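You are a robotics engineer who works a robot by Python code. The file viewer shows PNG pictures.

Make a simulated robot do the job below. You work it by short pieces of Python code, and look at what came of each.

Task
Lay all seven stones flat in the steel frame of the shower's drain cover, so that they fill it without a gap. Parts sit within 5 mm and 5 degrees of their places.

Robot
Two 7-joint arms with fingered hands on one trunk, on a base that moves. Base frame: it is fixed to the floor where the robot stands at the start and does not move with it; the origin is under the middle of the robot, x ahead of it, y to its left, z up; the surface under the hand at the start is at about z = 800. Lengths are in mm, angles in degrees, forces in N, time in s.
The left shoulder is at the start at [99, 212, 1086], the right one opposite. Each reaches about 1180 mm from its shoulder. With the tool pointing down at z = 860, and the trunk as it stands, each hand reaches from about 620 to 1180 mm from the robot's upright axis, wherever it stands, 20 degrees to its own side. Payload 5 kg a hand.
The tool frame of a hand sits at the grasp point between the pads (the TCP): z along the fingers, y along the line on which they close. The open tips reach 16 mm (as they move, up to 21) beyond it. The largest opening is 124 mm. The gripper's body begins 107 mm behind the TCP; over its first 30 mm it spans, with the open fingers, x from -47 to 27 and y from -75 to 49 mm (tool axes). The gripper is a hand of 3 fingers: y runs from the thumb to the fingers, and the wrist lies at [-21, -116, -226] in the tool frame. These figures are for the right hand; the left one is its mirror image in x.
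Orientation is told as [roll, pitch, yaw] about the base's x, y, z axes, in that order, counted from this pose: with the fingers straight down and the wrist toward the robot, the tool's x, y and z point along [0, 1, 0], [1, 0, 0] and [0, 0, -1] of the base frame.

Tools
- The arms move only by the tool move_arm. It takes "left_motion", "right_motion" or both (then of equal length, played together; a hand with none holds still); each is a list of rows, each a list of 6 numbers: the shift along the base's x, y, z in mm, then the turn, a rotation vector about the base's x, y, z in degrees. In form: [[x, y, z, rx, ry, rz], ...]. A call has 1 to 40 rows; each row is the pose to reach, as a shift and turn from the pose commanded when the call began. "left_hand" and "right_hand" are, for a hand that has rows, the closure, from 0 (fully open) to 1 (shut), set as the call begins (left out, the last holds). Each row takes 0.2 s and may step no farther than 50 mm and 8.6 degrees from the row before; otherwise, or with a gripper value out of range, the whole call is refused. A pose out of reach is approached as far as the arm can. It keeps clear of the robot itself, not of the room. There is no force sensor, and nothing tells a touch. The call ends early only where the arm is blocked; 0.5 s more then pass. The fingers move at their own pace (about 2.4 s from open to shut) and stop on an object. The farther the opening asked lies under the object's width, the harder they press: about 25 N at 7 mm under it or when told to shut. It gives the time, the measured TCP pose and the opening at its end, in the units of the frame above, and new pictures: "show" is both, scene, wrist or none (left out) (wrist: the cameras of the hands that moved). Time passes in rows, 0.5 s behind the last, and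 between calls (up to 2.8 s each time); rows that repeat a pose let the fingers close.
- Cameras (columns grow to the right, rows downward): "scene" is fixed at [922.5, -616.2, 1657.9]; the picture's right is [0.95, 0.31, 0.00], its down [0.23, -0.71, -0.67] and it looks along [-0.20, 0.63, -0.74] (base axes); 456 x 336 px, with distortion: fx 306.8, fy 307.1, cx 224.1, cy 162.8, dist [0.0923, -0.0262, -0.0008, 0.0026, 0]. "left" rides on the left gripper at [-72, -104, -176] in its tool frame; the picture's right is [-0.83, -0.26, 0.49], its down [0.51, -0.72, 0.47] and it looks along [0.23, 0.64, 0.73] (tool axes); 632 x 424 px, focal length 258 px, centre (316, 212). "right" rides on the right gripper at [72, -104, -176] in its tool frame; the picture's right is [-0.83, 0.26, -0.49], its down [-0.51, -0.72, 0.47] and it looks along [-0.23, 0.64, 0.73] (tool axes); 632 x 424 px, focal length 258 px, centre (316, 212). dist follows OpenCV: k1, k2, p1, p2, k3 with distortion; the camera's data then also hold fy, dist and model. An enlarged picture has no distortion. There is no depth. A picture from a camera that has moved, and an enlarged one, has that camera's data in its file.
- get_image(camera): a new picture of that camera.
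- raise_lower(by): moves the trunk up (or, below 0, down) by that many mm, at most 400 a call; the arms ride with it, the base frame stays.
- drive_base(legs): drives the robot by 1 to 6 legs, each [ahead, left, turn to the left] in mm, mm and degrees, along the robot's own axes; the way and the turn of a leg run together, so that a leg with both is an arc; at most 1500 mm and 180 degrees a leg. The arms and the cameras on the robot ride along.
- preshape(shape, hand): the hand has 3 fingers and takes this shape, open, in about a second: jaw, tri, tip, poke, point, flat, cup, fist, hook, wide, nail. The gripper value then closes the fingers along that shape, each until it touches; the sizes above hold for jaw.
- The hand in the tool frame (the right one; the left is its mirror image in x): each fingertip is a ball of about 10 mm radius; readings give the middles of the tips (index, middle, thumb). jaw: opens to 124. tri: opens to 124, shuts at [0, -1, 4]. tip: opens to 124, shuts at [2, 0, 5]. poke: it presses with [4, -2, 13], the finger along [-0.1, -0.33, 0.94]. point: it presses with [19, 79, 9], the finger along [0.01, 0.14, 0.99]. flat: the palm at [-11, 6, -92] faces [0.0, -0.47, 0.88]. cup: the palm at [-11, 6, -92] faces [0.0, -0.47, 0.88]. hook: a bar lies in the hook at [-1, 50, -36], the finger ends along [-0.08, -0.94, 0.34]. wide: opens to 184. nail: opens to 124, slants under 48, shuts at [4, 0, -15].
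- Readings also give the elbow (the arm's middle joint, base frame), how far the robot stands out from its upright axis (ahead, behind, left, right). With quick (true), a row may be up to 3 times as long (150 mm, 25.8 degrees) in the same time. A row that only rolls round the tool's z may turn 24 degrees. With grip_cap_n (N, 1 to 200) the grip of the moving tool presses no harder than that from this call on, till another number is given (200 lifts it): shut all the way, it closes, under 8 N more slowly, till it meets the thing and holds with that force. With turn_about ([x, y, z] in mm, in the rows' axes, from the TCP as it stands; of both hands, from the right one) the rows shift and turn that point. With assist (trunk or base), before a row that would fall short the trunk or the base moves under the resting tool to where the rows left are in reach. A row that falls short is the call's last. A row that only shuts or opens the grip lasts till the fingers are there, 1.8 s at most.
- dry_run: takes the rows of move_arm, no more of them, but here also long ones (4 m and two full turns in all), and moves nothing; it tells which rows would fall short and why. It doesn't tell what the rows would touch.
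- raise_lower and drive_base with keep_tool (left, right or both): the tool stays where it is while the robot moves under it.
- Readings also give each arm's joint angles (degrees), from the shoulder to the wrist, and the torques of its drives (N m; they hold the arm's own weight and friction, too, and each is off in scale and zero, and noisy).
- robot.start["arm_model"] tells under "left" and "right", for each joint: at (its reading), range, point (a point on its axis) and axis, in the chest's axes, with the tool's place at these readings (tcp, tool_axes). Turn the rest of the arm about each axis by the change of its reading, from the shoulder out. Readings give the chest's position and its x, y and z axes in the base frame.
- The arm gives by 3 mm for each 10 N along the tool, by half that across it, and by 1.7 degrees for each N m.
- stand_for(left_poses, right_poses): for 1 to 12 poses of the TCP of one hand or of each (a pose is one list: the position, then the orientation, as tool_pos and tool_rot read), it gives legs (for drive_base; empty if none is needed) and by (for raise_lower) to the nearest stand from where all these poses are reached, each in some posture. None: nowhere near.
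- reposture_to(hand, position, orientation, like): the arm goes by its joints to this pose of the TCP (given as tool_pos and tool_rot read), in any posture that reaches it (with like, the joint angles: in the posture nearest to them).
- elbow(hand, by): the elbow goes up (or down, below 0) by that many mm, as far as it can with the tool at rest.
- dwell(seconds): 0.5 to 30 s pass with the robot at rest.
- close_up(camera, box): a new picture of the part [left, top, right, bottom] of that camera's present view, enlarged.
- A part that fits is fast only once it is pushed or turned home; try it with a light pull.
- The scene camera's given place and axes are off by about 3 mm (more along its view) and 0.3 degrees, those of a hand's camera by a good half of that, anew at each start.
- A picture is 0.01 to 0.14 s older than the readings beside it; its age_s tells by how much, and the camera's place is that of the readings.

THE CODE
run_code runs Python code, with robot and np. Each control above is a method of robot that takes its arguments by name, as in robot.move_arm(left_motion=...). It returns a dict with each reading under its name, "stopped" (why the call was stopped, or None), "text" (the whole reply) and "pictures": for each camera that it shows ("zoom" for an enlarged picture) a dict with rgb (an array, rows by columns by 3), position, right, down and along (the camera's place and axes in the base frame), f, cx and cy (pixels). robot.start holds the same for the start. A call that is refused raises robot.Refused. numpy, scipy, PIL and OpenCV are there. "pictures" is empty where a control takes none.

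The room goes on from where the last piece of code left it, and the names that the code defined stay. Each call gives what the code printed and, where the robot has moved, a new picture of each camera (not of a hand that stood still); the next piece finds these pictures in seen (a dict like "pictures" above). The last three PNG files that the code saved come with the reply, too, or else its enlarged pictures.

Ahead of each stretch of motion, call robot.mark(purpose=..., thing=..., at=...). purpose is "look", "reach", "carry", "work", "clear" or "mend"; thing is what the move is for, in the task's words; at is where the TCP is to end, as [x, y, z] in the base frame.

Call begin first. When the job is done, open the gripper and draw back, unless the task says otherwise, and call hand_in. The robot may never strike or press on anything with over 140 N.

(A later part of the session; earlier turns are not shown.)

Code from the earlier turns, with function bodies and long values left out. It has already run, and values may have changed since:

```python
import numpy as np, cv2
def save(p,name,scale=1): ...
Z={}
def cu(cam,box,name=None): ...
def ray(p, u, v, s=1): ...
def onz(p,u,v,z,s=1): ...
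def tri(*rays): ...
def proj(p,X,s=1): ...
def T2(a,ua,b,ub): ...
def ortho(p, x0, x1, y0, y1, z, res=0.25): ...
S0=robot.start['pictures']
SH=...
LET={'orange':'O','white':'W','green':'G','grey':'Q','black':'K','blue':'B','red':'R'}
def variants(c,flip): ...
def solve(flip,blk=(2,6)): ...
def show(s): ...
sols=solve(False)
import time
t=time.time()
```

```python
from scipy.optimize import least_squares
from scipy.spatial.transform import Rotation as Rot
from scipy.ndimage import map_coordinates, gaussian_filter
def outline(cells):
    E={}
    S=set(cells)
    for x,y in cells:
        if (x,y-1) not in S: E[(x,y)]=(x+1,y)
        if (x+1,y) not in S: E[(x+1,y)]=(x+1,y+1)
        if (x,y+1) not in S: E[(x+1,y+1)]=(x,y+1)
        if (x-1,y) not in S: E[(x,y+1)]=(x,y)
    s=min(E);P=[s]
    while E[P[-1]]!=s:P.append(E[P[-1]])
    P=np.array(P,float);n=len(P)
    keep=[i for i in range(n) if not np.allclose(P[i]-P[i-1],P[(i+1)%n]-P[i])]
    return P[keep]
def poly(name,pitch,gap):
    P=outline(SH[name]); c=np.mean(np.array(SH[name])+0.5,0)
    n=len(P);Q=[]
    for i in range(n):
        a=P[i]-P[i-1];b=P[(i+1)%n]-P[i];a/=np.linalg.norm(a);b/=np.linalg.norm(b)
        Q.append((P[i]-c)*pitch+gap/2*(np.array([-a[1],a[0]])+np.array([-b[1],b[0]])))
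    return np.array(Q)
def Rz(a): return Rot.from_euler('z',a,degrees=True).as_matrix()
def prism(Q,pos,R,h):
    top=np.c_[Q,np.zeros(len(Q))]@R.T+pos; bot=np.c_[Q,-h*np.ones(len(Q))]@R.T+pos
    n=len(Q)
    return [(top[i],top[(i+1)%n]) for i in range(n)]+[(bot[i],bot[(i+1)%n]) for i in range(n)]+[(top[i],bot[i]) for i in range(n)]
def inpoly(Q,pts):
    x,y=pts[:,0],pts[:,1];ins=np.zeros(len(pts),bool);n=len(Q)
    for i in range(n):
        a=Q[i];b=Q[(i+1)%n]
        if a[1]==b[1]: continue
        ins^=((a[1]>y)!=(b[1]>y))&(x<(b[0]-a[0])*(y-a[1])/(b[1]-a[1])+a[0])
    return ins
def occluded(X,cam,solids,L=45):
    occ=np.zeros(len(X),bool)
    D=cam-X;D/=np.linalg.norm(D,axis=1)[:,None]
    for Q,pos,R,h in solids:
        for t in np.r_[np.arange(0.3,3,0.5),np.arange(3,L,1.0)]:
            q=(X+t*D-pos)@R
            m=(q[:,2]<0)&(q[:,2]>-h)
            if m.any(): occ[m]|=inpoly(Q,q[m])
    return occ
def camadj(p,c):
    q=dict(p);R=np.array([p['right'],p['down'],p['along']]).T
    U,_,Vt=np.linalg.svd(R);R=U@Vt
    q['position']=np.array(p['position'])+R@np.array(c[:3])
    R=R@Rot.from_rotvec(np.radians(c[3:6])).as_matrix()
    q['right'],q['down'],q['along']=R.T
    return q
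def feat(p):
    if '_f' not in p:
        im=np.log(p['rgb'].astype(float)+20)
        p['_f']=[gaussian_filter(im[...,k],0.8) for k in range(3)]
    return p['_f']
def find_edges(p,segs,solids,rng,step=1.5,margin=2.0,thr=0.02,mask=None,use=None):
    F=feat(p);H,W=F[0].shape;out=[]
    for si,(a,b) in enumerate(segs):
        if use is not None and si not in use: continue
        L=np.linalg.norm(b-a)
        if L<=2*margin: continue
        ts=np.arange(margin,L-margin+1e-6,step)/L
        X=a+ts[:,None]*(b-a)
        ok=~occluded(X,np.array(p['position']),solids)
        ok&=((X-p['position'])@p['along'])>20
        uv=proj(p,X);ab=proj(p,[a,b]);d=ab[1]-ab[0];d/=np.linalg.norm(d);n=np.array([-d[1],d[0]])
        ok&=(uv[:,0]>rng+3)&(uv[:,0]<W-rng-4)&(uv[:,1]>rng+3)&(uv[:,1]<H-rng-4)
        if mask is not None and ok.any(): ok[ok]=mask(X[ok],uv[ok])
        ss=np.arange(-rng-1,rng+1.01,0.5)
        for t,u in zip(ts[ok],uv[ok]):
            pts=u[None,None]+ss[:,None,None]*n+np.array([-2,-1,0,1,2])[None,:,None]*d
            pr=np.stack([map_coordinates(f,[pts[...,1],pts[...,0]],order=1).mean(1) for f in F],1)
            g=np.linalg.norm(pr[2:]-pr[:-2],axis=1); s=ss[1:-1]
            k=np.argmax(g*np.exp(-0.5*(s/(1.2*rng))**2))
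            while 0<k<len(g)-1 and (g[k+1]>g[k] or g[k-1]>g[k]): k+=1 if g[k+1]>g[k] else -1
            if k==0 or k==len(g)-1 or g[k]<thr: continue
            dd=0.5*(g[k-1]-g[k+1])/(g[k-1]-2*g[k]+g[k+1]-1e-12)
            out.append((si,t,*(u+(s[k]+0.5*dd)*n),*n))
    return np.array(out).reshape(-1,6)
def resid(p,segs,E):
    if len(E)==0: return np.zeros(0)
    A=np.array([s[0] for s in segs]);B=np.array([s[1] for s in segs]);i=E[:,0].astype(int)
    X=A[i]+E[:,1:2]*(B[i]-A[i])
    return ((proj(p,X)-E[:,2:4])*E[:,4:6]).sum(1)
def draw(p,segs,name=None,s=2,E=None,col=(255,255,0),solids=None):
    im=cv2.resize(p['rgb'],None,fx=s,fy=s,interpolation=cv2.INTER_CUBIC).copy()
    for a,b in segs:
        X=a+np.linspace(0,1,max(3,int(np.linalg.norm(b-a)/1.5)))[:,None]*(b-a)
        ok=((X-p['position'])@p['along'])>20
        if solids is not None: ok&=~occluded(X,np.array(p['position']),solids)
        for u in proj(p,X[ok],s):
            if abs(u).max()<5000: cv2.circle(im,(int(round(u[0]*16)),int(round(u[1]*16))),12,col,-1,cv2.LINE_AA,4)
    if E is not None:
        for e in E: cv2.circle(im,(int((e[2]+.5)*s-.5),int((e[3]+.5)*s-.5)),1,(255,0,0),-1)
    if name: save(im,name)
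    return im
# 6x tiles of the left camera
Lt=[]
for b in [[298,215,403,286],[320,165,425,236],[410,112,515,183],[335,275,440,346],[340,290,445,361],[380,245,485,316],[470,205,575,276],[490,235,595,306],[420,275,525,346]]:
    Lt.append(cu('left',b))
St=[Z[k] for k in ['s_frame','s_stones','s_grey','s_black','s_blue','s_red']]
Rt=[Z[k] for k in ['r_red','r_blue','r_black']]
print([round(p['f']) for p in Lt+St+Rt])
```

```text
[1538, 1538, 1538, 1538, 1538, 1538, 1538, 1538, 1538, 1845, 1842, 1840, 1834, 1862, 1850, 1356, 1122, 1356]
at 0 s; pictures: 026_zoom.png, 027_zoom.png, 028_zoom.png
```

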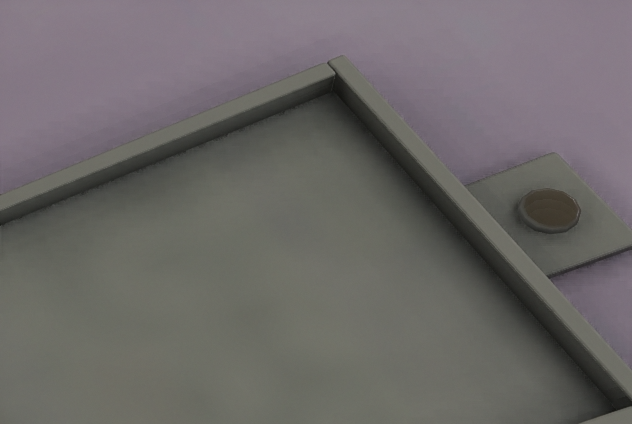

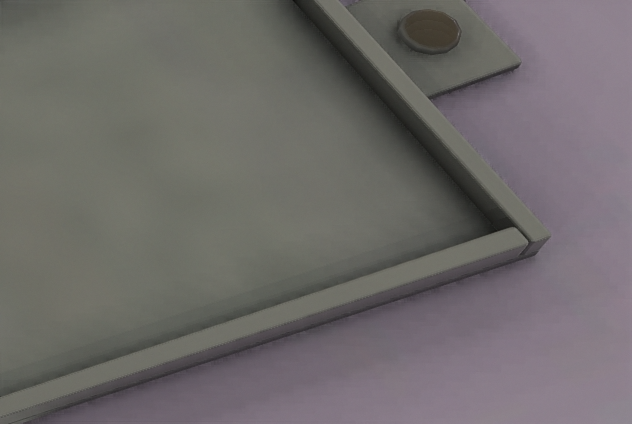

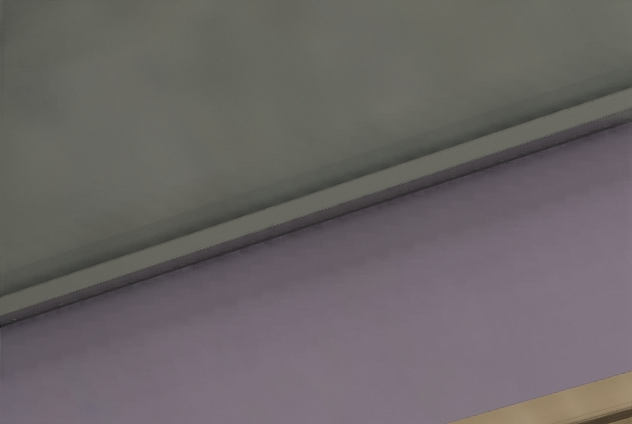

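```python
PITCH,GAP,HS=27.6,1.2,12.0
init={'orange':(828,422,807.3,-19),'white':(820,566,807,-17),'green':(927,482,807.5,-27),'grey':(868,264,808,-41),'black':(618.5,117.5,808.5,-7.5),'blue':(662.5,-347.3,812,0),'red':(829,-174.7,812,-18)}
def fit_one(name,pics,x0,rngs=(14,8,4),free=(0,1,3),mask=None):
    x=np.array(x0,float);Q=poly(name,PITCH,GAP)
    def mk(x): return prism(Q,x[:3],Rz(x[3]),HS)
    for rng in rngs:
        Es=[find_edges(p,mk(x),[(Q,x[:3],Rz(x[3]),HS)],rng,mask=mask,use=range(len(Q)) if rng>8 else None) for p in pics]
        def f(v):
            y=x.copy();y[list(free)]=v;s=mk(y)
            return np.concatenate([resid(p,s,E) for p,E in zip(pics,Es)])
        r=least_squares(f,x[list(free)],loss='cauchy',f_scale=max(0.7,rng/5));x[list(free)]=r.x
    return x,np.median(abs(r.fun)),len(r.fun)
np.set_printoptions(precision=2,suppress=True,linewidth=160)
for n in init:
    print(n,'scene',fit_one(n,St,init[n]))
    if n in('orange','white','green','grey'): print(n,'left',fit_one(n,Lt,init[n]))
    else: print(n,'right',fit_one(n,Rt,init[n]))
```

```text
orange scene (array([827.72, 418.09, 807.3 , -19.2 ]), np.float64(0.4161987826005753), 710)
orange left (array([829.99, 420.9 , 807.3 , -18.24]), np.float64(0.7198362966143855), 332)
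white scene (array([818.26, 563.4 , 807.  , -16.63]), np.float64(0.3350257935390243), 412)
white left (array([820.95, 567.37, 807.  , -16.97]), np.float64(1.5246261608600442), 303)
green scene (array([925.72, 479.86, 807.5 , -27.77]), np.float64(0.432843773146516), 445)
green left (array([928.8 , 482.75, 807.5 , -27.72]), np.float64(1.4248227628692154), 271)
grey scene (array([868.59, 263.48, 808.  , -41.48]), np.float64(0.518906865000966), 226)
grey left (array([870.28, 264.56, 808.  , -41.66]), np.float64(0.7967384435455266), 213)
black scene (array([617.78, 117.54, 808.5 ,  -8.42]), np.float64(0.45791415759123233), 320)
black right (array([619.3 , 114.76, 808.5 ,  -8.07]), np.float64(0.04551252477114184), 37)
blue scene (array([ 662.97, -348.11,  812.  ,   -0.84]), np.float64(0.6136181841911679), 260)
blue right (array([ 660.95, -348.13,  812.  ,    4.1 ]), np.float64(1.7636240944376258), 133)
red scene (array([ 827.14, -180.68,  812.  ,  -18.24]), np.float64(0.43360758341895583), 141)
red right (array([ 830.95, -172.31,  812.  ,  -18.21]), np.float64(0.7649817082907479), 200)
at 0 s; pictures: none, as the robot has not moved
```

```python
def rect(x0,x1,y0,y1): return np.array([[x0,y0],[x1,y0],[x1,y1],[x0,y1]],float)
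def frame_model(F):
    # F: x,y,yaw,ztab,W,L,t,hw(top of wall over table),hf(floor over table),hb(block top over table), bx0,by0,by1
    x,y,yaw,zt,W,L,t,hw,hf,hb,bx,by0,by1=F;R=Rz(yaw)
    P=lambda z:np.array([x,y,zt+z])
    o=prism(rect(-W/2-t,W/2+t,-L/2-t,L/2+t),P(hw),R,hw)
    i=prism(rect(-W/2,W/2,-L/2,L/2),P(hw),R,hw-hf)
    bq=rect(bx,W/2-0.01,by0,by1)
    b=prism(bq,P(hb),R,hb-hf)
    sol=[(rect(-W/2-t,-W/2,-L/2-t,L/2+t),P(hw),R,hw),(rect(W/2,W/2+t,-L/2-t,L/2+t),P(hw),R,hw),(rect(-W/2,W/2,-L/2-t,-L/2),P(hw),R,hw),(rect(-W/2,W/2,L/2,L/2+t),P(hw),R,hw),(bq,P(hb),R,hb-hf)]
    return o[:8]+i[:8]+b,sol
names=list(SH)
# hand-picked corner points for a first solution
F0=np.array([668,424.3,-4.9,795.8,84,282,4.5,11,3,15,15,29,55.])
def unpack(v):
    return dict(cs=v[0:6],cl=v[6:12],cr=v[12:18],F=v[18:31],pitch=v[31],gap=v[32],h=v[33],st={n:v[34+3*i:37+3*i] for i,n in enumerate(names)})
def scene_model(u):
    segs,sol=frame_model(u['F']);segs=list(segs)
    for n in names:
        Q=poly(n,u['pitch'],u['gap']);s=u['st'][n];pos=np.array([s[0],s[1],u['F'][3]+u['h']])
        segs+=prism(Q,pos,Rz(s[2]),u['h']);sol.append((Q,pos,Rz(s[2]),u['h']))
    return segs,sol
v=np.r_[np.zeros(18),F0,27.6,1.2,12,np.concatenate([[init[n][0],init[n][1],init[n][3]] for n in names])]
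# manual correspondences
man=[]
def addm(pic,name,pts):
    for q in pts: man.append((pic,name,q))
addm('s_stones','orange',[(375,381),(258,504),(193,476),(273,392),(208,361),(245,324)])
addm('l_stones','orange',[(507,221),(785,146),(804,221),(606,273),(615,354),(526,376)])
addm('s_stones','white',[(201,226),(262,248),(330,175),(397,198),(461,126),(402,106),(367,140),(302,117)])
addm('l_stones','white',[(402,541),(392,459),(223,502),(218,424),(73,464),(72,538),(148,517),(151,601)])
addm('s_stones','green',[(557,434),(693,332),(635,299),(589,332),(526,298),(481,334),(542,366),(498,404)])
addm('l_stones','green',[(448,68),(229,112),(220,171),(291,160),(284,231),(358,219),(365,148),(444,135)])
addm('s_grey','grey',[(441,316),(543,414),(408,477),(308,374)])
addm('s_black','black',[(369,196),(515,246),(437,362),(513,391),(477,448),(321,390),(402,274),(329,246)])
addm('r_black','black',[(96,210),(262,316)])
addm('s_blue','blue',[(433,229),(532,261),(437,482),(325,444),(270,562),(164,523),(272,303),(381,336)])
addm('r_blue','blue',[(585,448),(514,285)])
addm('s_red','red',[(312,207),(579,379),(523,458),(252,284)])
addm('r_red','red',[(507,241),(580,315),(278,434)])
addm('s_frame','frame',[(683,127),(458,76),(166,526),(417,599)])
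addm('l_frameA','frame',[(202,353),(272,599)])
addm('l_frameB','frame',[(801,474),(454,92)])
def corners(u,n):
    if n=='frame': return np.array([s[0] for s in frame_model(u['F'])[0][:4]])
    s=u['st'][n];Q=poly(n,u['pitch'],u['gap']);return np.c_[Q,np.zeros(len(Q))]@Rz(s[2]).T+[s[0],s[1],u['F'][3]+u['h']]
sc=lambda k:2 if k[0]=='s' else 1.5
u=unpack(v)
idx=[int(np.argmin(np.linalg.norm(proj(Z[p],corners(u,n),sc(p))-q,axis=1))) for p,n,q in man]
prior_sig=np.r_[2.5,2.5,4,.25,.25,.25,1.5,1.5,2,.15,.15,.15,1.5,1.5,2,.15,.15,.15]
def f1(w):
    u=unpack(w);r=[]
    for (p,n,q),i in zip(man,idx):
        r+=list((proj(camadj(Z[p],u['c'+p[0]]),corners(u,n)[i],sc(p))[0]-q)/1.5)
    return np.r_[r,w[:18]/prior_sig,(w[18:34]-v[18:34])/np.r_[50,50,10,50,10,10,.1,2,.1,.1,.1,.1,.1,2,2,.1]]
r=least_squares(f1,v,loss='soft_l1');v1=r.x;print(unpack(v1),np.std(r.fun))
```

```text
{'cs': array([ 1.81, -2.56, -3.09,  0.07, -0.09, -0.05]), 'cl': array([ 0.16, -0.55, -0.49,  0.02,  0.05, -0.03]), 'cr': array([-0.82,  1.11,  0.72, -0.07, -0.08,  0.12]), 'F': array([667.05, 423.41,  -4.86, 800.53,  83.66, 278.54,   4.5 ,  12.04,   3.  ,  15.  ,  15.  ,  29.  ,  55.  ]), 'pitch': np.float64(27.930484152104935), 'gap': np.float64(1.658158164482215), 'h': np.float64(11.997706211558015), 'st': {'orange': array([826.95, 419.15, -18.99]), 'white': array([817.62, 564.31, -16.37]), 'green': array([924.97, 481.43, -27.61]), 'grey': array([868.05, 264.95, -41.69]), 'black': array([617.57, 119.34,  -7.91]), 'blue': array([ 662.63, -345.93,   -0.21]), 'red': array([ 828.85, -172.51,  -17.98])}} 0.653511794514347
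at 0 s; pictures: none, as the robot has not moved
```

```python
pics=[(p,'cs') for p in St]+[(p,'cl') for p in Lt]+[(p,'cr') for p in Rt[::2]]
v2=v1.copy()
for rng in (5,3):
    u=unpack(v2);segs,sol=scene_model(u)
    Es=[]
    for p,c in pics:
        feat(p);Es.append(find_edges(camadj(p,u[c]),segs,sol,rng,step=2.5))
    def f2(w):
        u=unpack(w);s,_=scene_model(u)
        return np.r_[np.concatenate([resid(camadj(p,u[c]),s,E) for (p,c),E in zip(pics,Es)])/2,w[:18]/prior_sig]
    r=least_squares(f2,v2,loss='cauchy',f_scale=0.5);v2=r.x
    print(unpack(v2),np.median(abs(r.fun))*2)
u=unpack(v2);segs,sol=scene_model(u)
draw(camadj(Lt[5],u['cl']),segs,'a.png',solids=sol);draw(camadj(Lt[7],u['cl']),segs,'b.png',solids=sol);draw(camadj(St[0],u['cs']),segs,'c.png',s=2.5,solids=sol);
```

```text
{'cs': array([ 1.63,  0.14, -1.39,  0.21, -0.13,  0.14]), 'cl': array([ 0.23, -0.13, -0.19,  0.02,  0.13,  0.07]), 'cr': array([-0.58,  0.04, -0.26, -0.4 , -0.15, -0.05]), 'F': array([666.29, 423.77,  -4.92, 799.34,  85.23, 280.92,   3.75,  13.61,   4.14,  17.04,  14.71,  28.8 ,  55.51]), 'pitch': np.float64(27.977633740970568), 'gap': np.float64(1.439378962743673), 'h': np.float64(12.81886985414488), 'st': {'orange': array([826.37, 418.95, -19.07]), 'white': array([817.09, 564.17, -16.43]), 'green': array([924.39, 481.06, -27.53]), 'grey': array([867.17, 264.77, -41.6 ]), 'black': array([615.98, 119.86,  -8.34]), 'blue': array([ 660.45, -345.45,   -0.64]), 'red': array([ 827.02, -172.58,  -18.34])}} 0.23106174301277357
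{'cs': array([ 2.29,  0.22, -0.82,  0.22, -0.14,  0.11]), 'cl': array([ 0.17, -0.14, -0.08,  0.01,  0.12,  0.03]), 'cr': array([-1.45,  0.05, -0.4 , -0.34, -0.06, -0.04]), 'F': array([666.37, 423.86,  -4.89, 799.49,  85.2 , 280.91,   3.73,  13.69,   4.29,  17.12,  14.7 ,  28.8 ,  55.47]), 'pitch': np.float64(27.955224283339938), 'gap': np.float64(1.4397859089944687), 'h': np.float64(12.869682665073695), 'st': {'orange': array([826.38, 419.11, -19.03]), 'white': array([817.01, 564.23, -16.41]), 'green': array([924.32, 481.26, -27.51]), 'grey': array([867.32, 265.07, -41.59]), 'black': array([616.28, 120.  ,  -8.3 ]), 'blue': array([ 661.01, -345.07,   -0.67]), 'red': array([ 827.41, -172.19,  -18.31])}} 0.18373874765100176
at 0 s; pictures: a.png, b.png, c.png
```

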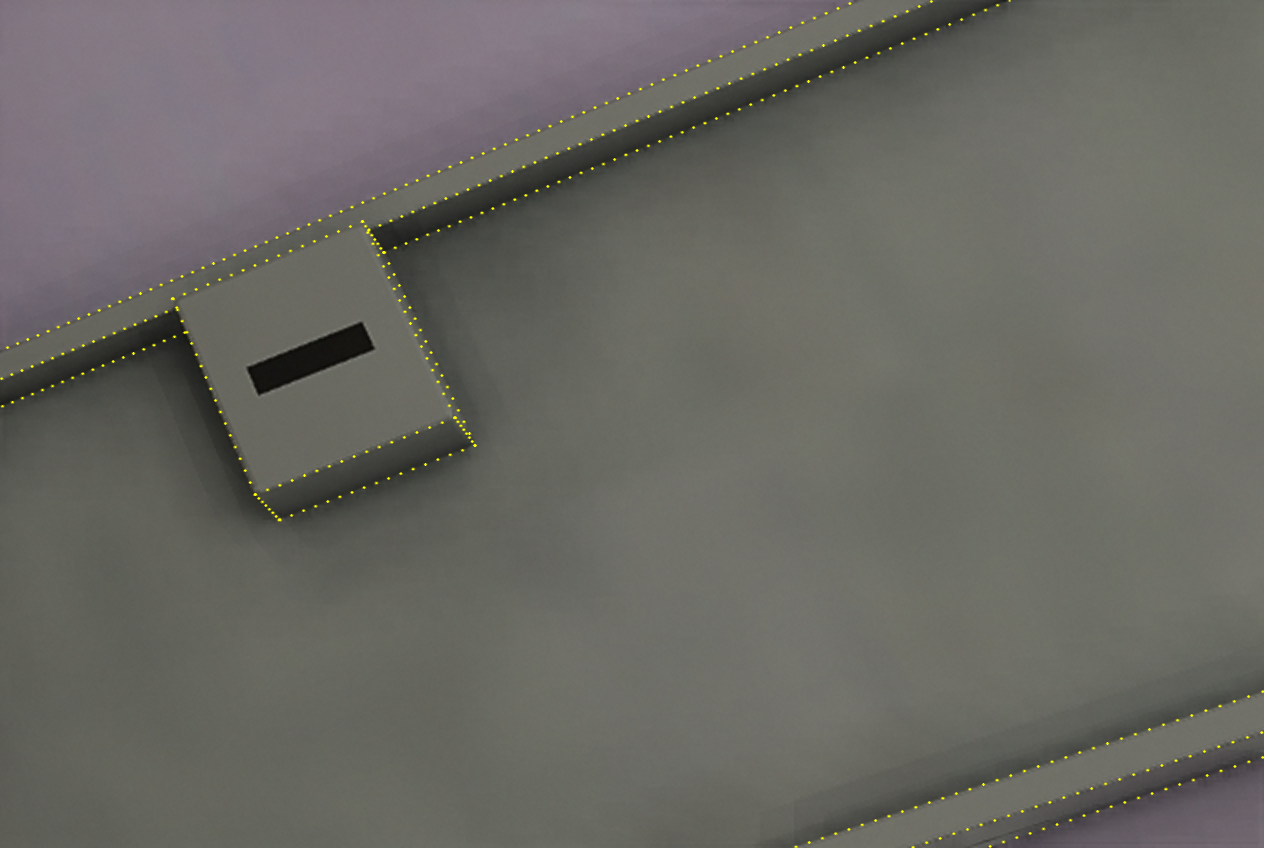

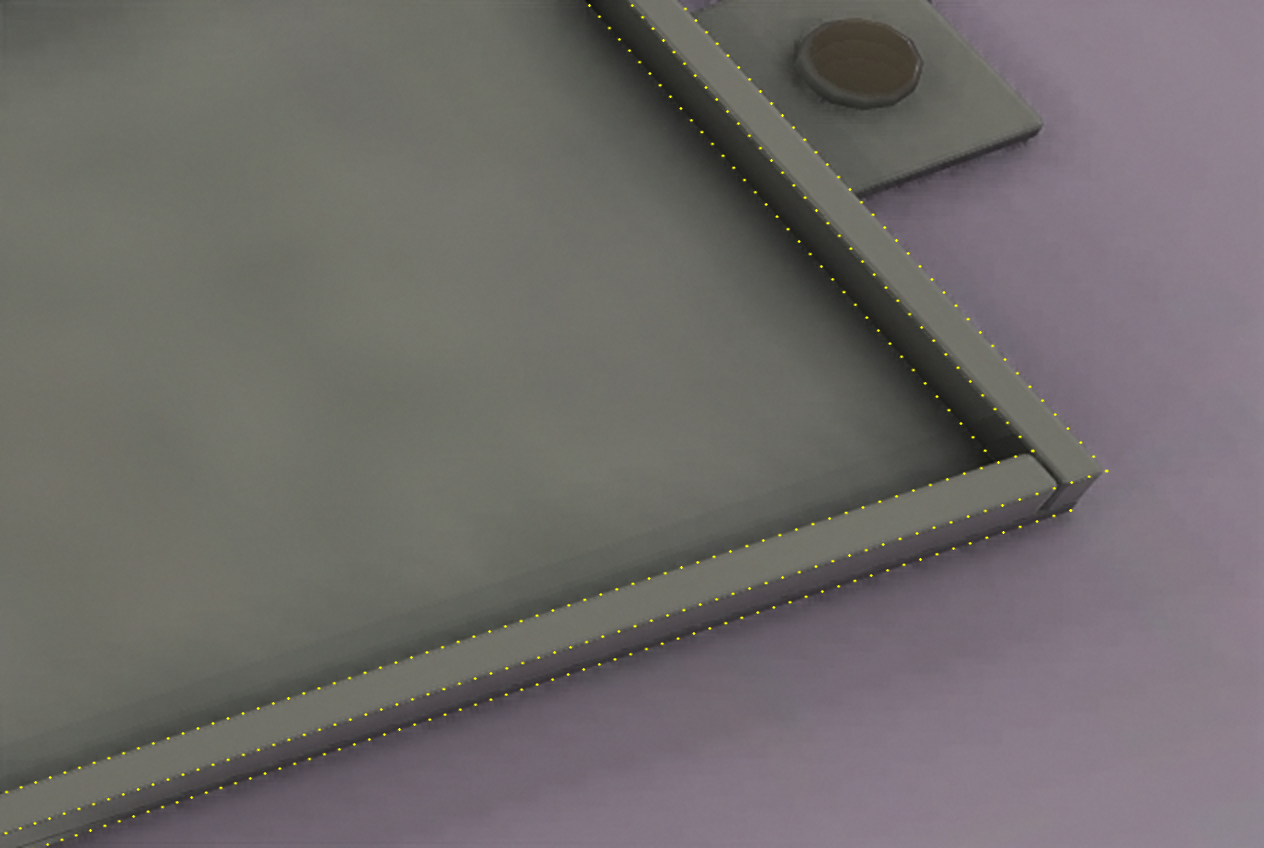

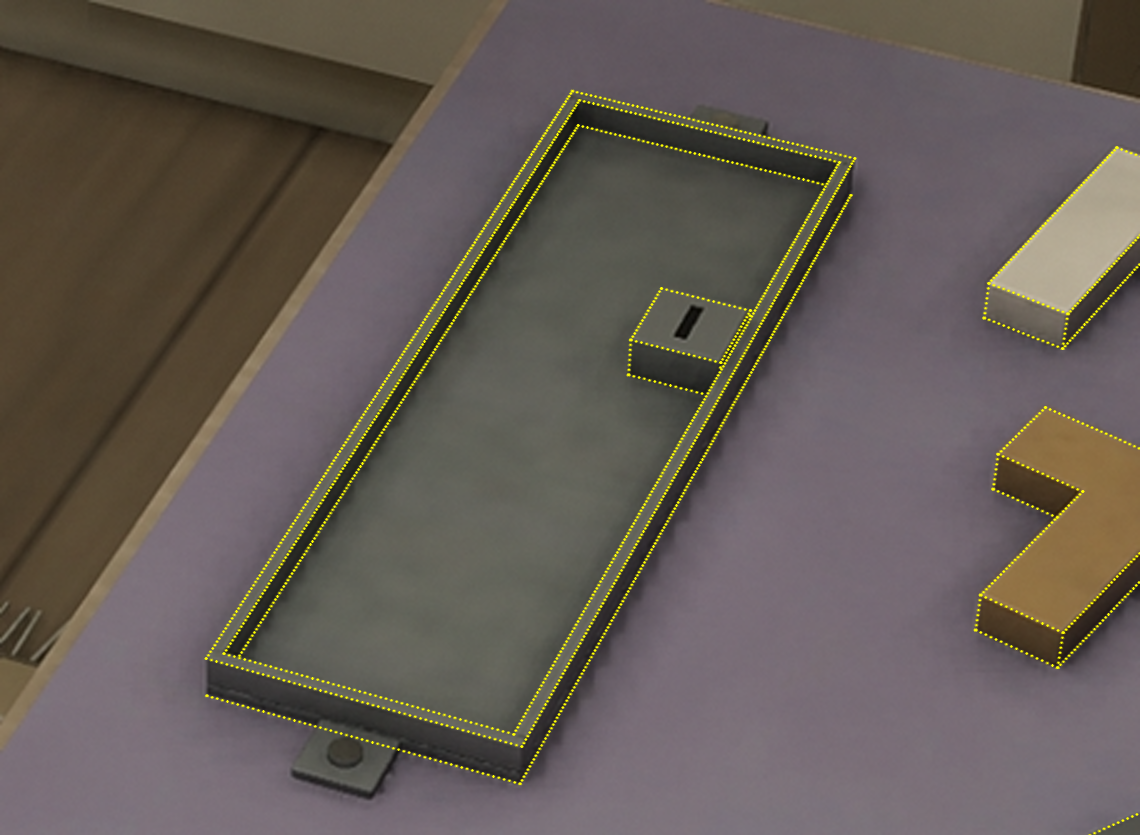

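```python
U=unpack(v2)
zs=cu('scene',[140,215,290,335],'s_hose'); zr=cu('right',[190,165,390,395],'r_hose')
def white_pts(p):
    im=p['rgb'].astype(int);m=(im.min(2)>135)&(im.max(2)-im.min(2)<38)
    m=cv2.morphologyEx(m.astype(np.uint8),cv2.MORPH_OPEN,np.ones((2,2),np.uint8))
    return m
def dist_map(p):
    m=white_pts(p);return cv2.distanceTransform(m,cv2.DIST_L2,5)
save(np.uint8(white_pts(zs)*255),'m.png',2)
```

```text
at 0 s; pictures: s_hose.png, r_hose.png, m.png
```

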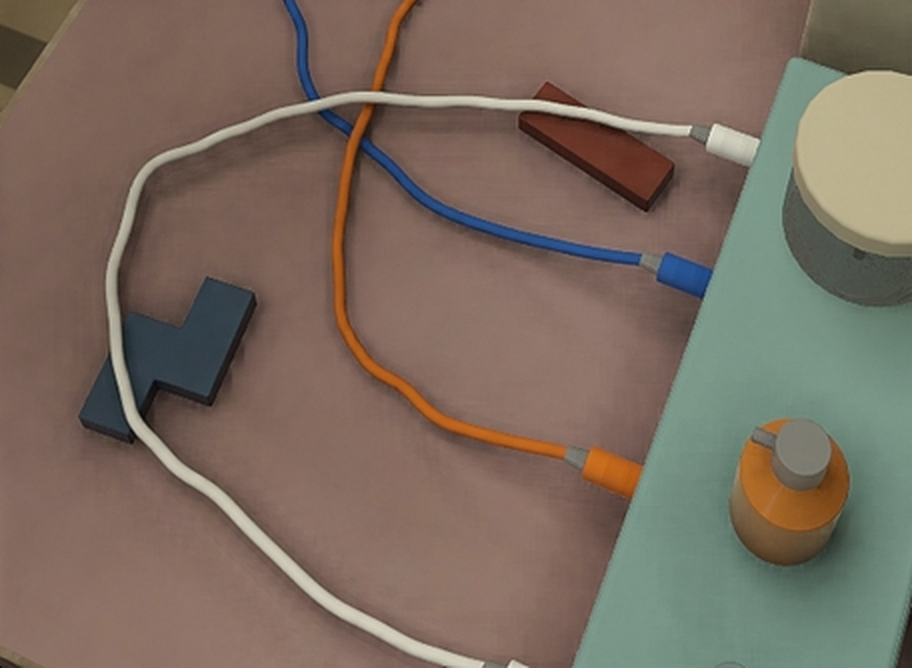

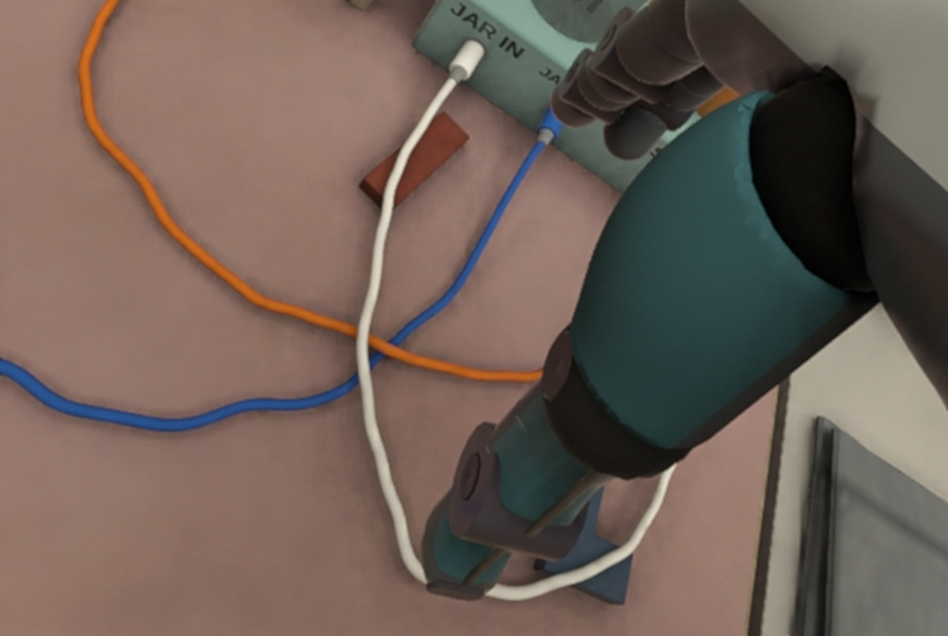

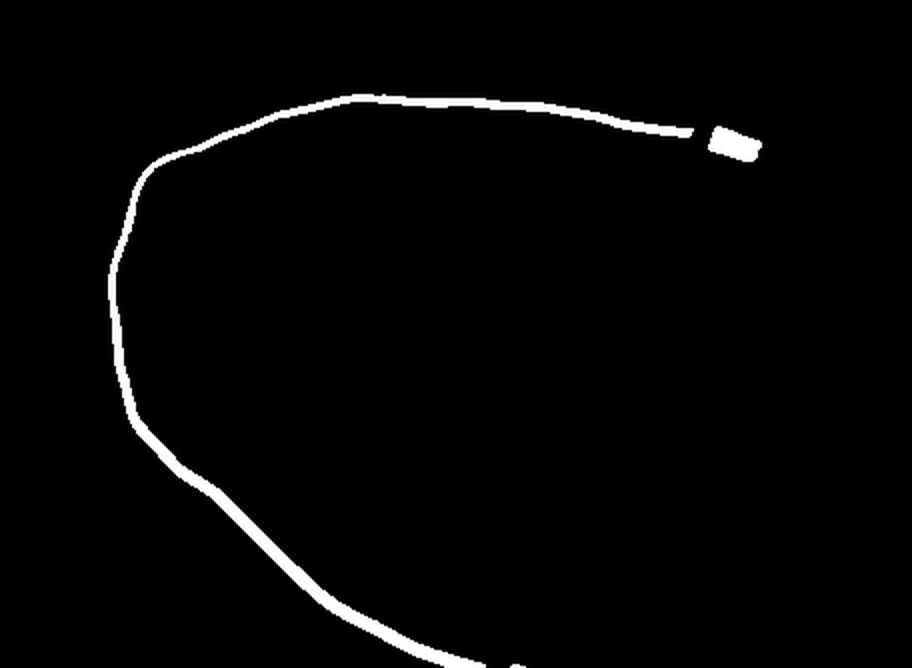

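```python
from scipy.interpolate import splprep,splev
def curve(pts,n=600):
    pts=np.array(pts,float);tck,_=splprep(pts.T,s=0,k=min(2,len(pts)-1));return np.array(splev(np.linspace(0,1,n),tck)).T
def match(ps,cs_,pr,cr_):
    a=camadj(ps,U['cs']);b=camadj(pr,U['cr']);out=[]
    C=np.concatenate([curve(c) for c in cr_])
    for q in cs_:
        zz=np.arange(798,900,0.5);X=np.array([onz(a,*q,z,2) for z in zz]);uv=proj(b,X,1.5)
        d=np.linalg.norm(uv[:,None]-C[None],axis=2).min(1);k=d.argmin()
        print(q,X[k],round(d[k],1));
        if d[k]<2: out.append(X[k])
    return np.array(out)
print('white')
HW=match(zs,[(690,132),(630,126),(590,115),(540,107),(480,103),(420,102),(360,98),(310,108),(260,124),(200,148),(150,168),(130,220),(112,280),(116,340),(125,390),(137,423),(180,470),(215,492)],
  zr,[[(455,80),(430,115),(405,155),(388,200),(379,245),(374,290),(363,340),(366,390),(375,440),(390,495),(405,545),(422,578)],[(490,591),(515,594),(550,584),(590,570),(628,548),(655,505),(670,467)]])
print('blue')
HB=match(zs,[(640,259),(580,250),(520,236),(460,218),(420,197),(385,162),(330,118),(305,80),(300,30)],zr,[[(543,143),(515,185),(490,230),(468,270),(445,303),(410,328),(385,352),(350,385),(310,401),(250,405),(210,417),(165,425),(110,417),(60,404),(10,369)]])
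print('orange')
HO=match(zs,[(395,25),(380,75),(360,130),(345,180),(338,250)],zr,[[(100,20),(85,70),(95,125),(140,178),(170,225),(220,270),(260,300),(310,316),(350,330),(400,354),(450,369),(500,376),(540,375)]])
print('plug',T2('s_hose',(697,132),'r_hose',(456,78)))
print('box corner',T2('s_red',(655,612),'r_red',(826,255)))
for n in ('red','blue','black'): print(n,corners(U,n)[:,:2].tolist())
```

```text
white
(690, 132) [ 875.09 -166.43  837.5 ] 0.2
(630, 126) [ 843.17 -163.35  820.5 ] 0.2
(590, 115) [ 821.04 -162.23  818.  ] 0.3
(540, 107) [ 794.1  -164.72  816.  ] 0.3
(480, 103) [ 762.68 -171.69  815.  ] 0.3
(420, 102) [ 732.14 -181.44  816.  ] 0.3
(360, 98) [ 700.73 -188.98  816.  ] 0.2
(310, 108) [ 677.19 -202.21  815.  ] 0.4
(260, 124) [ 655.35 -218.85  814.5 ] 0.4
(200, 148) [ 630.69 -241.15  814.  ] 0.5
(150, 168) [ 611.57 -260.64  816.5 ] 0.3
(130, 220) [ 645.04 -322.12  899.5 ] 15.8
(112, 280) [ 637.21 -338.14  864.  ] 0.1
(116, 340) [ 640.99 -353.43  832.5 ] 0.0
(125, 390) [ 653.04 -371.29  824.5 ] 0.2
(137, 423) [ 663.79 -382.22  820.  ] 0.2
(180, 470) [ 691.48 -394.99  818.  ] 0.2
(215, 492) [ 711.26 -399.37  819.5 ] 0.0
blue
(640, 259) [ 868.43 -240.92  838.5 ] 0.2
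(580, 250) [ 837.52 -237.73  821.5 ] 0.3
(520, 236) [ 805.47 -235.78  812.5 ] 0.1
(460, 218) [ 772.23 -233.16  806.5 ] 0.3
(420, 197) [ 748.46 -228.05  805.5 ] 0.1
(385, 162) [ 723.56 -213.82  803.  ] 0.2
(330, 118) [ 686.5 -199.1  804. ] 0.1
(305, 80) [ 666.1 -183.8  808. ] 0.5
(300, 30) [ 671.1  -188.53  869.  ] 0.1
orange
(395, 25) [ 699.56 -133.79  803.5 ] 0.3
(380, 75) [ 703.93 -168.45  808.  ] 0.2
(360, 130) [ 705.36 -202.55  807.5 ] 0.3
(345, 180) [ 708.05 -231.48  806.5 ] 0.3
(338, 250) [ 718.16 -267.5   804.  ] 0.1
plug (array([ 881.  , -168.43,  840.79]), [2.0, 2.0])
box corner (array([ 903.51, -243.24,  840.11]), [1.5, 1.5])
red [[784.1154934465009, -171.83174017109434], [862.367037824576, -197.73005363859335], [870.6982206632669, -172.55745217009166], [792.4466762851918, -146.65913870259266]]
blue [[633.2884473303113, -385.9640793380962], [659.8020530571679, -386.27582209183953], [660.1307234142846, -358.3225299685816], [688.0840155375424, -358.65120032569826], [688.7244286484024, -304.18430247558376], [662.2108229215459, -303.87255972184045], [661.8821525644291, -331.8258518450984], [633.9288604411713, -331.4971814879817]]
black [[577.6207045390441, 140.49069431854429], [605.2832167433244, 136.45584819014198], [597.2135244865198, 81.13082378158138], [651.1138386199835, 73.26893935853813], [654.9408769146245, 99.50674128772161], [627.2783647103442, 103.54158741612393], [635.3480569671489, 158.86661182468453], [581.4477428336851, 166.72849624772778]]
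at 0 s; pictures: none, as the robot has not moved
```

```python
R0=np.array([[0,1,0],[1,0,0],[0,0,-1]],float).T
def rpy2R(r): return Rot.from_euler('xyz',r,degrees=True).as_matrix()@R0
last=robot.start
def pose(h,r=None):
    r=r or last
    return np.array(r[h+'_tool_pos'],float),np.array(r[h+'_tool_rot'],float)
FX,FY,FYAW,ZT=U['F'][:4]
def cell(x,y): return (Rz(FYAW)@np.array([(x-1)*28,(y-4.5)*28,0]))[:2]+[FX,FY]
def dry(h,wps):
    p0,r0=pose(h);rows=[]
    for p,yaw in wps: rows.append(list(np.array(p,float)-p0)+[0,0,yaw-r0[2]])
    return robot.dry_run(**{h+'_motion':rows})
r=dry('left',[([817,564,900],74),([817,564,817],74),([750,520,900],-10),([*cell(1,6.5),900],-95),([*cell(1,6.5),820],-95)])
print(r)
r=dry('left',[([817,564,900],-106),([817,564,817],-106),([750,520,900],-10),([*cell(1,6.5),900],85),([*cell(1,6.5),820],85)])
print(r['text'])
r=dry('left',[([817,564,900],90),([817,564,900],163),([817,564,817],163),([750,520,900],80),([*cell(1,6.5),900],-5),([*cell(1,6.5),820],-5)])
print(r['text'])
```

```text
{'stopped': None, 'text': 'every row is in reach\nleft fingertips at the last pose, as now bent (base frame): [[655.0, 409.0, 816.0], [680.0, 407.0, 815.0], [677.0, 551.0, 818.0]]', 'every row is in reach': '', 'left fingertips at the last pose, as now bent (base frame)': [[655.0, 409.0, 816.0], [680.0, 407.0, 815.0], [677.0, 551.0, 818.0]], 'pictures': {}}
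every row is in reach
left fingertips at the last pose, as now bent (base frame): [[686.0, 549.0, 816.0], [661.0, 551.0, 815.0], [664.0, 408.0, 818.0]]
every row is in reach
left fingertips at the last pose, as now bent (base frame): [[741.0, 464.0, 816.0], [743.0, 489.0, 815.0], [599.0, 486.0, 818.0]]
at 0 s; pictures: scene
```

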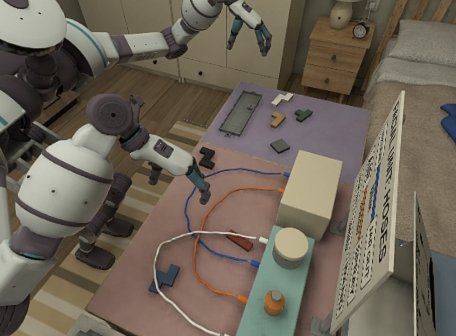

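```python
AM=robot.start['arm_model']
def fk(h,q,rd=None,pts=False):
    rd=rd or last
    m=AM[h];T=np.eye(4);P=[]
    for i in range(7):
        a=np.array(m['axis'][i]);p=np.array(m['point'][i]);P.append((T@np.r_[p,1])[:3])
        R=Rot.from_rotvec(a/np.linalg.norm(a)*np.radians(q[i]-m['at'][i])).as_matrix()
        A=np.eye(4);A[:3,:3]=R;A[:3,3]=p-R@p;T=T@A
    C=np.array(rd['chest axes']).T;c=np.array(rd['chest position'])
    pos=C@(T@np.r_[m['tcp'],1])[:3]+c;R=C@T[:3,:3]@np.array(m['tool_axes']).T
    if pts: return pos,R,np.array(P)@C.T+c
    return pos,R
def ik(h,pos,R,q0,w=0.02):
    lo,hi=np.array(AM[h]['range']).T;mid=(lo+hi)/2
    def f(q):
        p,Rq=fk(h,q);return np.r_[p-pos,np.degrees(Rot.from_matrix(Rq@R.T).as_rotvec())*3,w*(q-q0),0.3*((q-mid)/(hi-mid))**4]
    r=least_squares(f,np.clip(q0,lo+1.1,hi-1.1),bounds=(lo+1,hi-1));return r.x,np.linalg.norm(r.fun[:6])
def follow(h,wps,q=None,verbose=True):
    q=np.array(last[h+'_joint angles']) if q is None else q;p,r=pose(h);y=r[2]
    for P,Y in wps:
        n=int(max(2,np.linalg.norm(np.array(P)-p)/60,abs(Y-y)/12));worst=0
        for t in np.linspace(0,1,n+1)[1:]:
            q,e=ik(h,p+(np.array(P)-p)*t,rpy2R([0,0,y+(Y-y)*t]),q);worst=max(worst,e)
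        p=np.array(P,float);y=Y
        if verbose: print(np.round(P),Y,'q',np.round(q),'err',round(worst,1),'elbow',np.round(fk(h,q,pts=True)[2][3]))
    return q
print(fk('left',last['left_joint angles'])[0],fk('right',last['right_joint angles'])[0])
follow('left',[([817,564,817],74),([817,564,817],163),([670,480,820],-5),([670,480,820],-95)])
follow('left',[([817,564,817],-106),([670,480,820],85),([670,480,820],175)])
follow('left',[([616,120,817],-8),([616,120,817],-98),([616,120,817],82)])
follow('right',[([675,-318,817],0),([680,380,820],-5),([690,350,820],85),([690,350,820],-95)])
for h,P in [('left',[616,120,817]),('left',[826,419,817]),('left',[666,410,820]),('right',[675,-318,817]),('right',[680,370,820]),('right',[810,-190,817])]:
    for sg in (1,-1):
        r=dry(h,[([P[0],P[1],900],0),(P,0)]+[(P,sg*a) for a in range(15,181,15)])
        print(h,P,sg,r['text'].split('\n')[0][:260])
```

```text
[ 653.97  510.95 1047.29] [ 666.23 -194.7  1031.13]
[817 564 817] 74 q [  82.   46.  -24.   88.   17. -111.   75.] err 0.0 elbow [366. 548. 871.]
[817 564 817] 163 q [ 134.   40. -118.   46.  101. -114.  164.] err 0.0 elbow [ 486.  494. 1121.]
[670 480 820] -5 q [ 144.   88. -113.  116.   70.  -51.   30.] err 0.0 elbow [ 153.  689. 1087.]
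[670 480 820] -95 q [ 133.   74. -104.   88.  130.  -79.  -87.] err 0.0 elbow [ 266.  661. 1097.]
[817 564 817] -106 q [ 109.   44.  -48.   36.   93. -114. -111.] err 0.0 elbow [ 451.  528. 1005.]
[670 480 820] 85 q [ 108.   69.  -74.  114.   53. -114.  122.] err 0.0 elbow [ 295.  646. 1033.]
[670 480 820] 175 q [ 154.   47. -146.   76.  129. -105.  171.] err 56.8 elbow [ 417.  546. 1218.]
[616 120 817] -8 q [  75.   40.  -38.  136.   36. -104.   50.] err 0.0 elbow [359. 500. 803.]
[616 120 817] -98 q [ 81.  42. -37. 115.  92. -91. -40.] err 0.0 elbow [379. 518. 845.]
[616 120 817] 82 q [ 134.   32. -105.  120.   84. -114.  168.] err 0.0 elbow [ 519.  437. 1136.]
[ 675 -318  817] 0 q [  85.   71.  -49.  127. -128.   75. -128.] err 0.0 elbow [ 253. -654.  983.]
[680 380 820] -5 q [ 112.  -13.  -81.   82. -143.  102.  -90.] err 0.0 elbow [545. -69. 979.]
[690 350 820] 85 q [ 135.    2. -106.   87.  -90.   37. -171.] err 25.1 elbow [ 574. -192. 1149.]
[690 350 820] -95 q [127. -22. -96.  55. -92. 114. -10.] err 28.3 elbow [ 529.    1. 1091.]
left [616, 120, 817] 1 left hand would fall short: row 10, 11, 12, 13, 14 (row 10: joint 1, 3, 7 at its end (1 is at the shoulder); short by 1.0 mm and 16.0 degrees; another posture of the arm reaches the last pose; with assist the robot looks for a place from which the rows are in 
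left [616, 120, 817] -1 every row is in reach
left [826, 419, 817] 1 left hand would fall short: row 13, 14 (row 13: joint 3, 7 at its end (1 is at the shoulder); short by 1.0 mm and 3.0 degrees; another posture of the arm reaches the last pose; with assist the robot looks for a place from which the rows are in reach)
left [826, 419, 817] -1 every row is in reach
left [666, 410, 820] 1 left hand would fall short: row 11, 12, 13, 14 (row 11: joint 6, 7 at its end (1 is at the shoulder); short by 1.0 mm and 7.0 degrees; another posture of the arm reaches the last pose; with assist the robot looks for a place from which the rows are in reach)
left [666, 410, 820] -1 every row is in reach
right [675, -318, 817] 1 right hand would fall short: row 5, 6, 7, 8, 9, 10, 11, 12, 13, 14 (row 5: joint 7 at its end (1 is at the shoulder); short by 0.0 mm and 9.0 degrees; another posture of the arm reaches the last pose; with assist the robot looks for a place from which the rows
right [675, -318, 817] -1 every row is in reach
right [680, 370, 820] 1 right hand would fall short: row 8, 9, 10, 11, 12, 13, 14 (row 8: joint 7 at its end (1 is at the shoulder); short by 0.0 mm and 14.0 degrees; no clear posture reaches the last pose from here; it does with the base 100.0 mm ahead and 0.0 to the left; it does w
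right [680, 370, 820] -1 right hand would fall short: row 6, 7, 8, 9, 10, 11, 12, 13, 14 (row 6: joint 2, 6 at its end (1 is at the shoulder); short by 0.0 mm and 7.0 degrees; no clear posture reaches the last pose from here; it does with the base 100.0 mm ahead and 0.0 to the left; i
right [810, -190, 817] 1 right hand would fall short: row 5, 6, 7, 8, 9, 10, 11, 12, 13, 14 (row 5: joint 7 at its end (1 is at the shoulder); short by 1.0 mm and 6.0 degrees; another posture of the arm reaches the last pose; with assist the robot looks for a place from which the rows
right [810, -190, 817] -1 every row is in reach
at 0 s; pictures: scene
```

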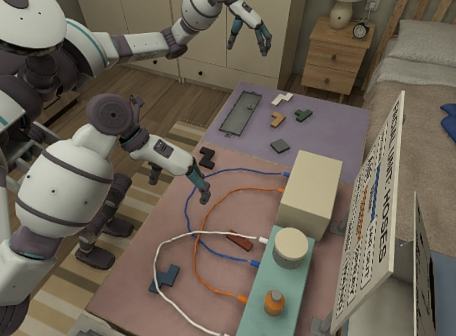

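```python
PITCH,GAP,HS=28.0,1.45,12.9
SOL=sols[0]
ST={n:np.array([*U['st'][n][:2],ZT+HS,U['st'][n][2]]) for n in names}
def target(n):
    c=np.mean(SOL[n][0],0);return np.array([*cell(*c),FYAW+SOL[n][1][1]])
def pick_pose(n,gx,gy,a,turn):
    # grasp given in frame cells, hand yaw FYAW+a at the place; turn = stone's turn from start to place
    t=target(n);d=np.r_[cell(gx,gy)-t[:2],0]
    dyaw=t[2]-ST[n][3];dyaw+=round((turn-dyaw)/180)*180 if n!='grey' else round((turn-dyaw)/90)*90
    return ST[n][:2]+(Rz(-dyaw)@d)[:2],FYAW+a-dyaw
CMD={h:[pose(h)[0].copy(),pose(h)[1].copy()] for h in('left','right')}
def path(h,wps,vmax=42,wmax=8.2,acc=14,rnd=30,vend=None):
    # wps: list of (pos,rpy or yaw); rounded corners, eased speed
    P=[np.r_[CMD[h][0],CMD[h][1]]]+[np.r_[p,([0,0,r] if np.isscalar(r) else r)] for p,r in wps]
    W=np.r_[1,1,1,[vmax/wmax]*3]
    nrm=lambda d:max(np.linalg.norm(d[:3]),np.linalg.norm(d[3:])*vmax/wmax)
    D=[P[0]]
    for i in range(1,len(P)-1):
        a,b,c=P[i-1],P[i],P[i+1];ra=min(rnd/max(nrm(b-a),1e-6),.5);rc=min(rnd/max(nrm(c-b),1e-6),.5)
        s=b+(a-b)*ra;e=b+(c-b)*rc
        D+=[(1-t)**2*s+2*t*(1-t)*b+t*t*e for t in np.linspace(0,1,12)]
    D.append(P[-1]);D=np.array(D)
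    S=np.r_[0,np.cumsum([nrm(d) for d in np.diff(D,axis=0)])];L=S[-1]
    dec=vend or acc
    for n in range(1,200):
        v=np.minimum(np.minimum(acc*np.arange(1,n+1),dec*np.arange(n,0,-1)),vmax)
        if v.sum()>=L: break
    s=np.cumsum(v)/v.sum()*L
    return np.array([np.interp(s,S,D[:,k]) for k in range(6)]).T
def rows_of(h,T):
    Rc=rpy2R(CMD[h][1])
    return [list(map(float,np.r_[t[:3]-CMD[h][0],np.degrees(Rot.from_matrix(rpy2R(t[3:])@Rc.T).as_rotvec())])) for t in T]
LOG=[]
def run(Ts,hands=None,dryrun=False,**kw):
    global last
    n=max(len(T) for T in Ts.values());Ts={h:np.r_[T,np.repeat(T[-1:],n-len(T),0)] for h,T in Ts.items()}
    a={h+'_motion':rows_of(h,T) for h,T in Ts.items()}
    if dryrun: t=robot.dry_run(**a)['text'];print(n,'rows:',t.split('\n')[0]);return t.startswith('every')
    for h,c in (hands or {}).items(): a[h+'_hand']=float(c)
    r=robot.move_arm(**a,**kw);last=r;LOG.append(r)
    for h,T in Ts.items():
        CMD[h]=[T[-1][:3].copy(),T[-1][3:].copy()]
        print(h,'cmd',T[-1],'is',r[h+'_tool_pos'],r[h+'_tool_rot'],'w',r[h+'_grip_width'],'tips',r[h+'_fingertips'],'q',r[h+'_joint angles'])
    print('t',r['time_s'],'stopped',r['stopped'])
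    if r['stopped']: print(r['text'])
    return r
def hold(h,n): return np.array([np.r_[CMD[h][0],CMD[h][1]]]*n)
pw,yw=pick_pose('white',1.5,7.15,0,-168);print(pw,yw)
T=path('left',[([*pw,862],yw)])
if run({'left':T},dryrun=True):
    robot.mark(purpose='reach',thing='white stone',at=[*map(float,pw),862])
    run({'left':T},{'left':0.42})
```

```text
[821.67 570.16] 163.59256365724463
22 rows: every row is in reach
left cmd [821.67 570.16 862.     0.     0.   163.59] is [821.3, 569.8, 861.6] [0.1, -0.1, 163.5] w 71.9 tips [[-8.4, 45.1, 5.0], [15.0, 46.2, 4.8], [0.8, -46.7, 4.0]] q [138.0, 38.2, -123.3, 43.2, 104.8, -115.3, 161.8]
t 5.0 stopped None
at 5 s; pictures: scene, left
```

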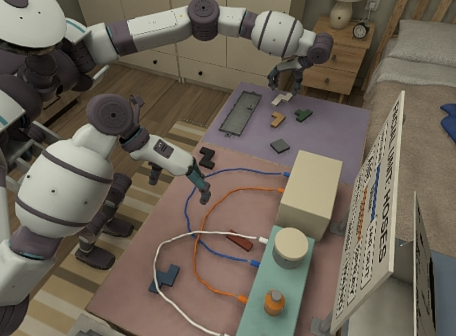

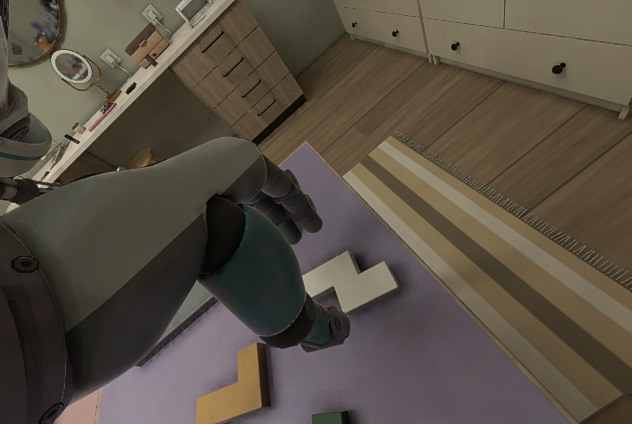

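```python
CAM={'left':np.array(U['cl']),'right':np.array(U['cr']),'scene':np.array(U['cs'])}
def zoom_on(cam,X,margin=8,minw=None):
    p=robot.get_image(camera=cam)['pictures'][cam];H,W=p['rgb'].shape[:2]
    uv=proj(camadj(p,CAM[cam]),X);lo=uv.min(0)-margin;hi=uv.max(0)+margin
    c=(lo+hi)/2;w=max(hi[0]-lo[0],(hi[1]-lo[1])*W/H,minw or W/6);w=min(w,W);h=w*H/W
    c=np.clip(c,[w/2,h/2],[W-w/2,H-h/2])
    z=robot.close_up(camera=cam,box=[int(round(v)) for v in (c[0]-w/2,c[1]-h/2,c[0]+w/2,c[1]+h/2)])['pictures']['zoom']
    feat(z);z['cam']=cam
    return z
def stone_geo(n,s,tilt=(0,0)):
    Q=poly(n,PITCH,GAP);R=Rot.from_rotvec(np.radians([tilt[0],tilt[1],0])).as_matrix()@Rz(s[3])
    return prism(Q,np.array(s[:3]),R,HS),[(Q,np.array(s[:3]),R,HS)]
def pts_of(n,s): return np.array([g[0] for g in stone_geo(n,s)[0]])
def fit_stone(n,pics,s0,free=(0,1,2,3),rngs=(12,6,3),mask=None,others=(),out=None,prior=None):
    x=np.r_[s0,0,0][:6].astype(float);free=list(free);x0=x.copy()
    A=[camadj(p,CAM[p['cam']]) for p in pics];nq=len(poly(n,PITCH,GAP))
    for rng in rngs:
        segs,sol=stone_geo(n,x,x[4:])
        Es=[find_edges(p,segs,sol+list(others),rng,step=1.0,margin=1.5,mask=(lambda X,uv,p=p:mask(p,X,uv)) if mask else None) for p in A]
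        def f(v):
            y=x.copy();y[free]=v;s,_=stone_geo(n,y,y[4:])
            r=np.concatenate([resid(p,s,E) for p,E in zip(A,Es)])
            return np.r_[r,(y-x0)[free]/(np.array(prior)[free] if prior is not None else 5)]
        r=least_squares(f,x[free],loss='cauchy',f_scale=max(0.5,rng/5));x[free]=r.x
    print(n,'fit',x,'moved',x-x0,'med res',round(np.median(abs(r.fun)),2),'n',len(r.fun),'inl',int((abs(r.fun)<1).sum()))
    if out:
        segs,sol=stone_geo(n,x,x[4:])
        for p,o,E in zip(A,out,Es): draw(p,segs,o,s=1.5 if p['cam']!='scene' else 2,solids=sol+list(others))
    return x
zl=zoom_on('left',pts_of('white',ST['white']));zs=zoom_on('scene',np.r_[pts_of('white',ST['white']),[[821,570,880]]])
xw=fit_stone('white',[zl],ST['white'],out=['a.png'])
fit_stone('white',[zl],ST['white'],free=(0,1,3))
fit_stone('white',[zs],ST['white'],free=(0,1,3),out=['b.png'])
OBS=[(zl,dict(last))]
```

```text
white fit [819.02 564.78 813.95 -16.42   0.     0.  ] moved [ 2.01  0.55  1.56 -0.01  0.    0.  ] med res 0.4 n 388 inl 335
white fit [818.22 564.46 812.39 -16.64   0.     0.  ] moved [ 1.21  0.23  0.   -0.23  0.    0.  ] med res 0.72 n 410 inl 266
white fit [817.04 564.7  812.39 -16.42   0.     0.  ] moved [ 0.03  0.47  0.   -0.01  0.    0.  ] med res 0.12 n 472 inl 433
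at 5 s; pictures: a.png, b.png
```

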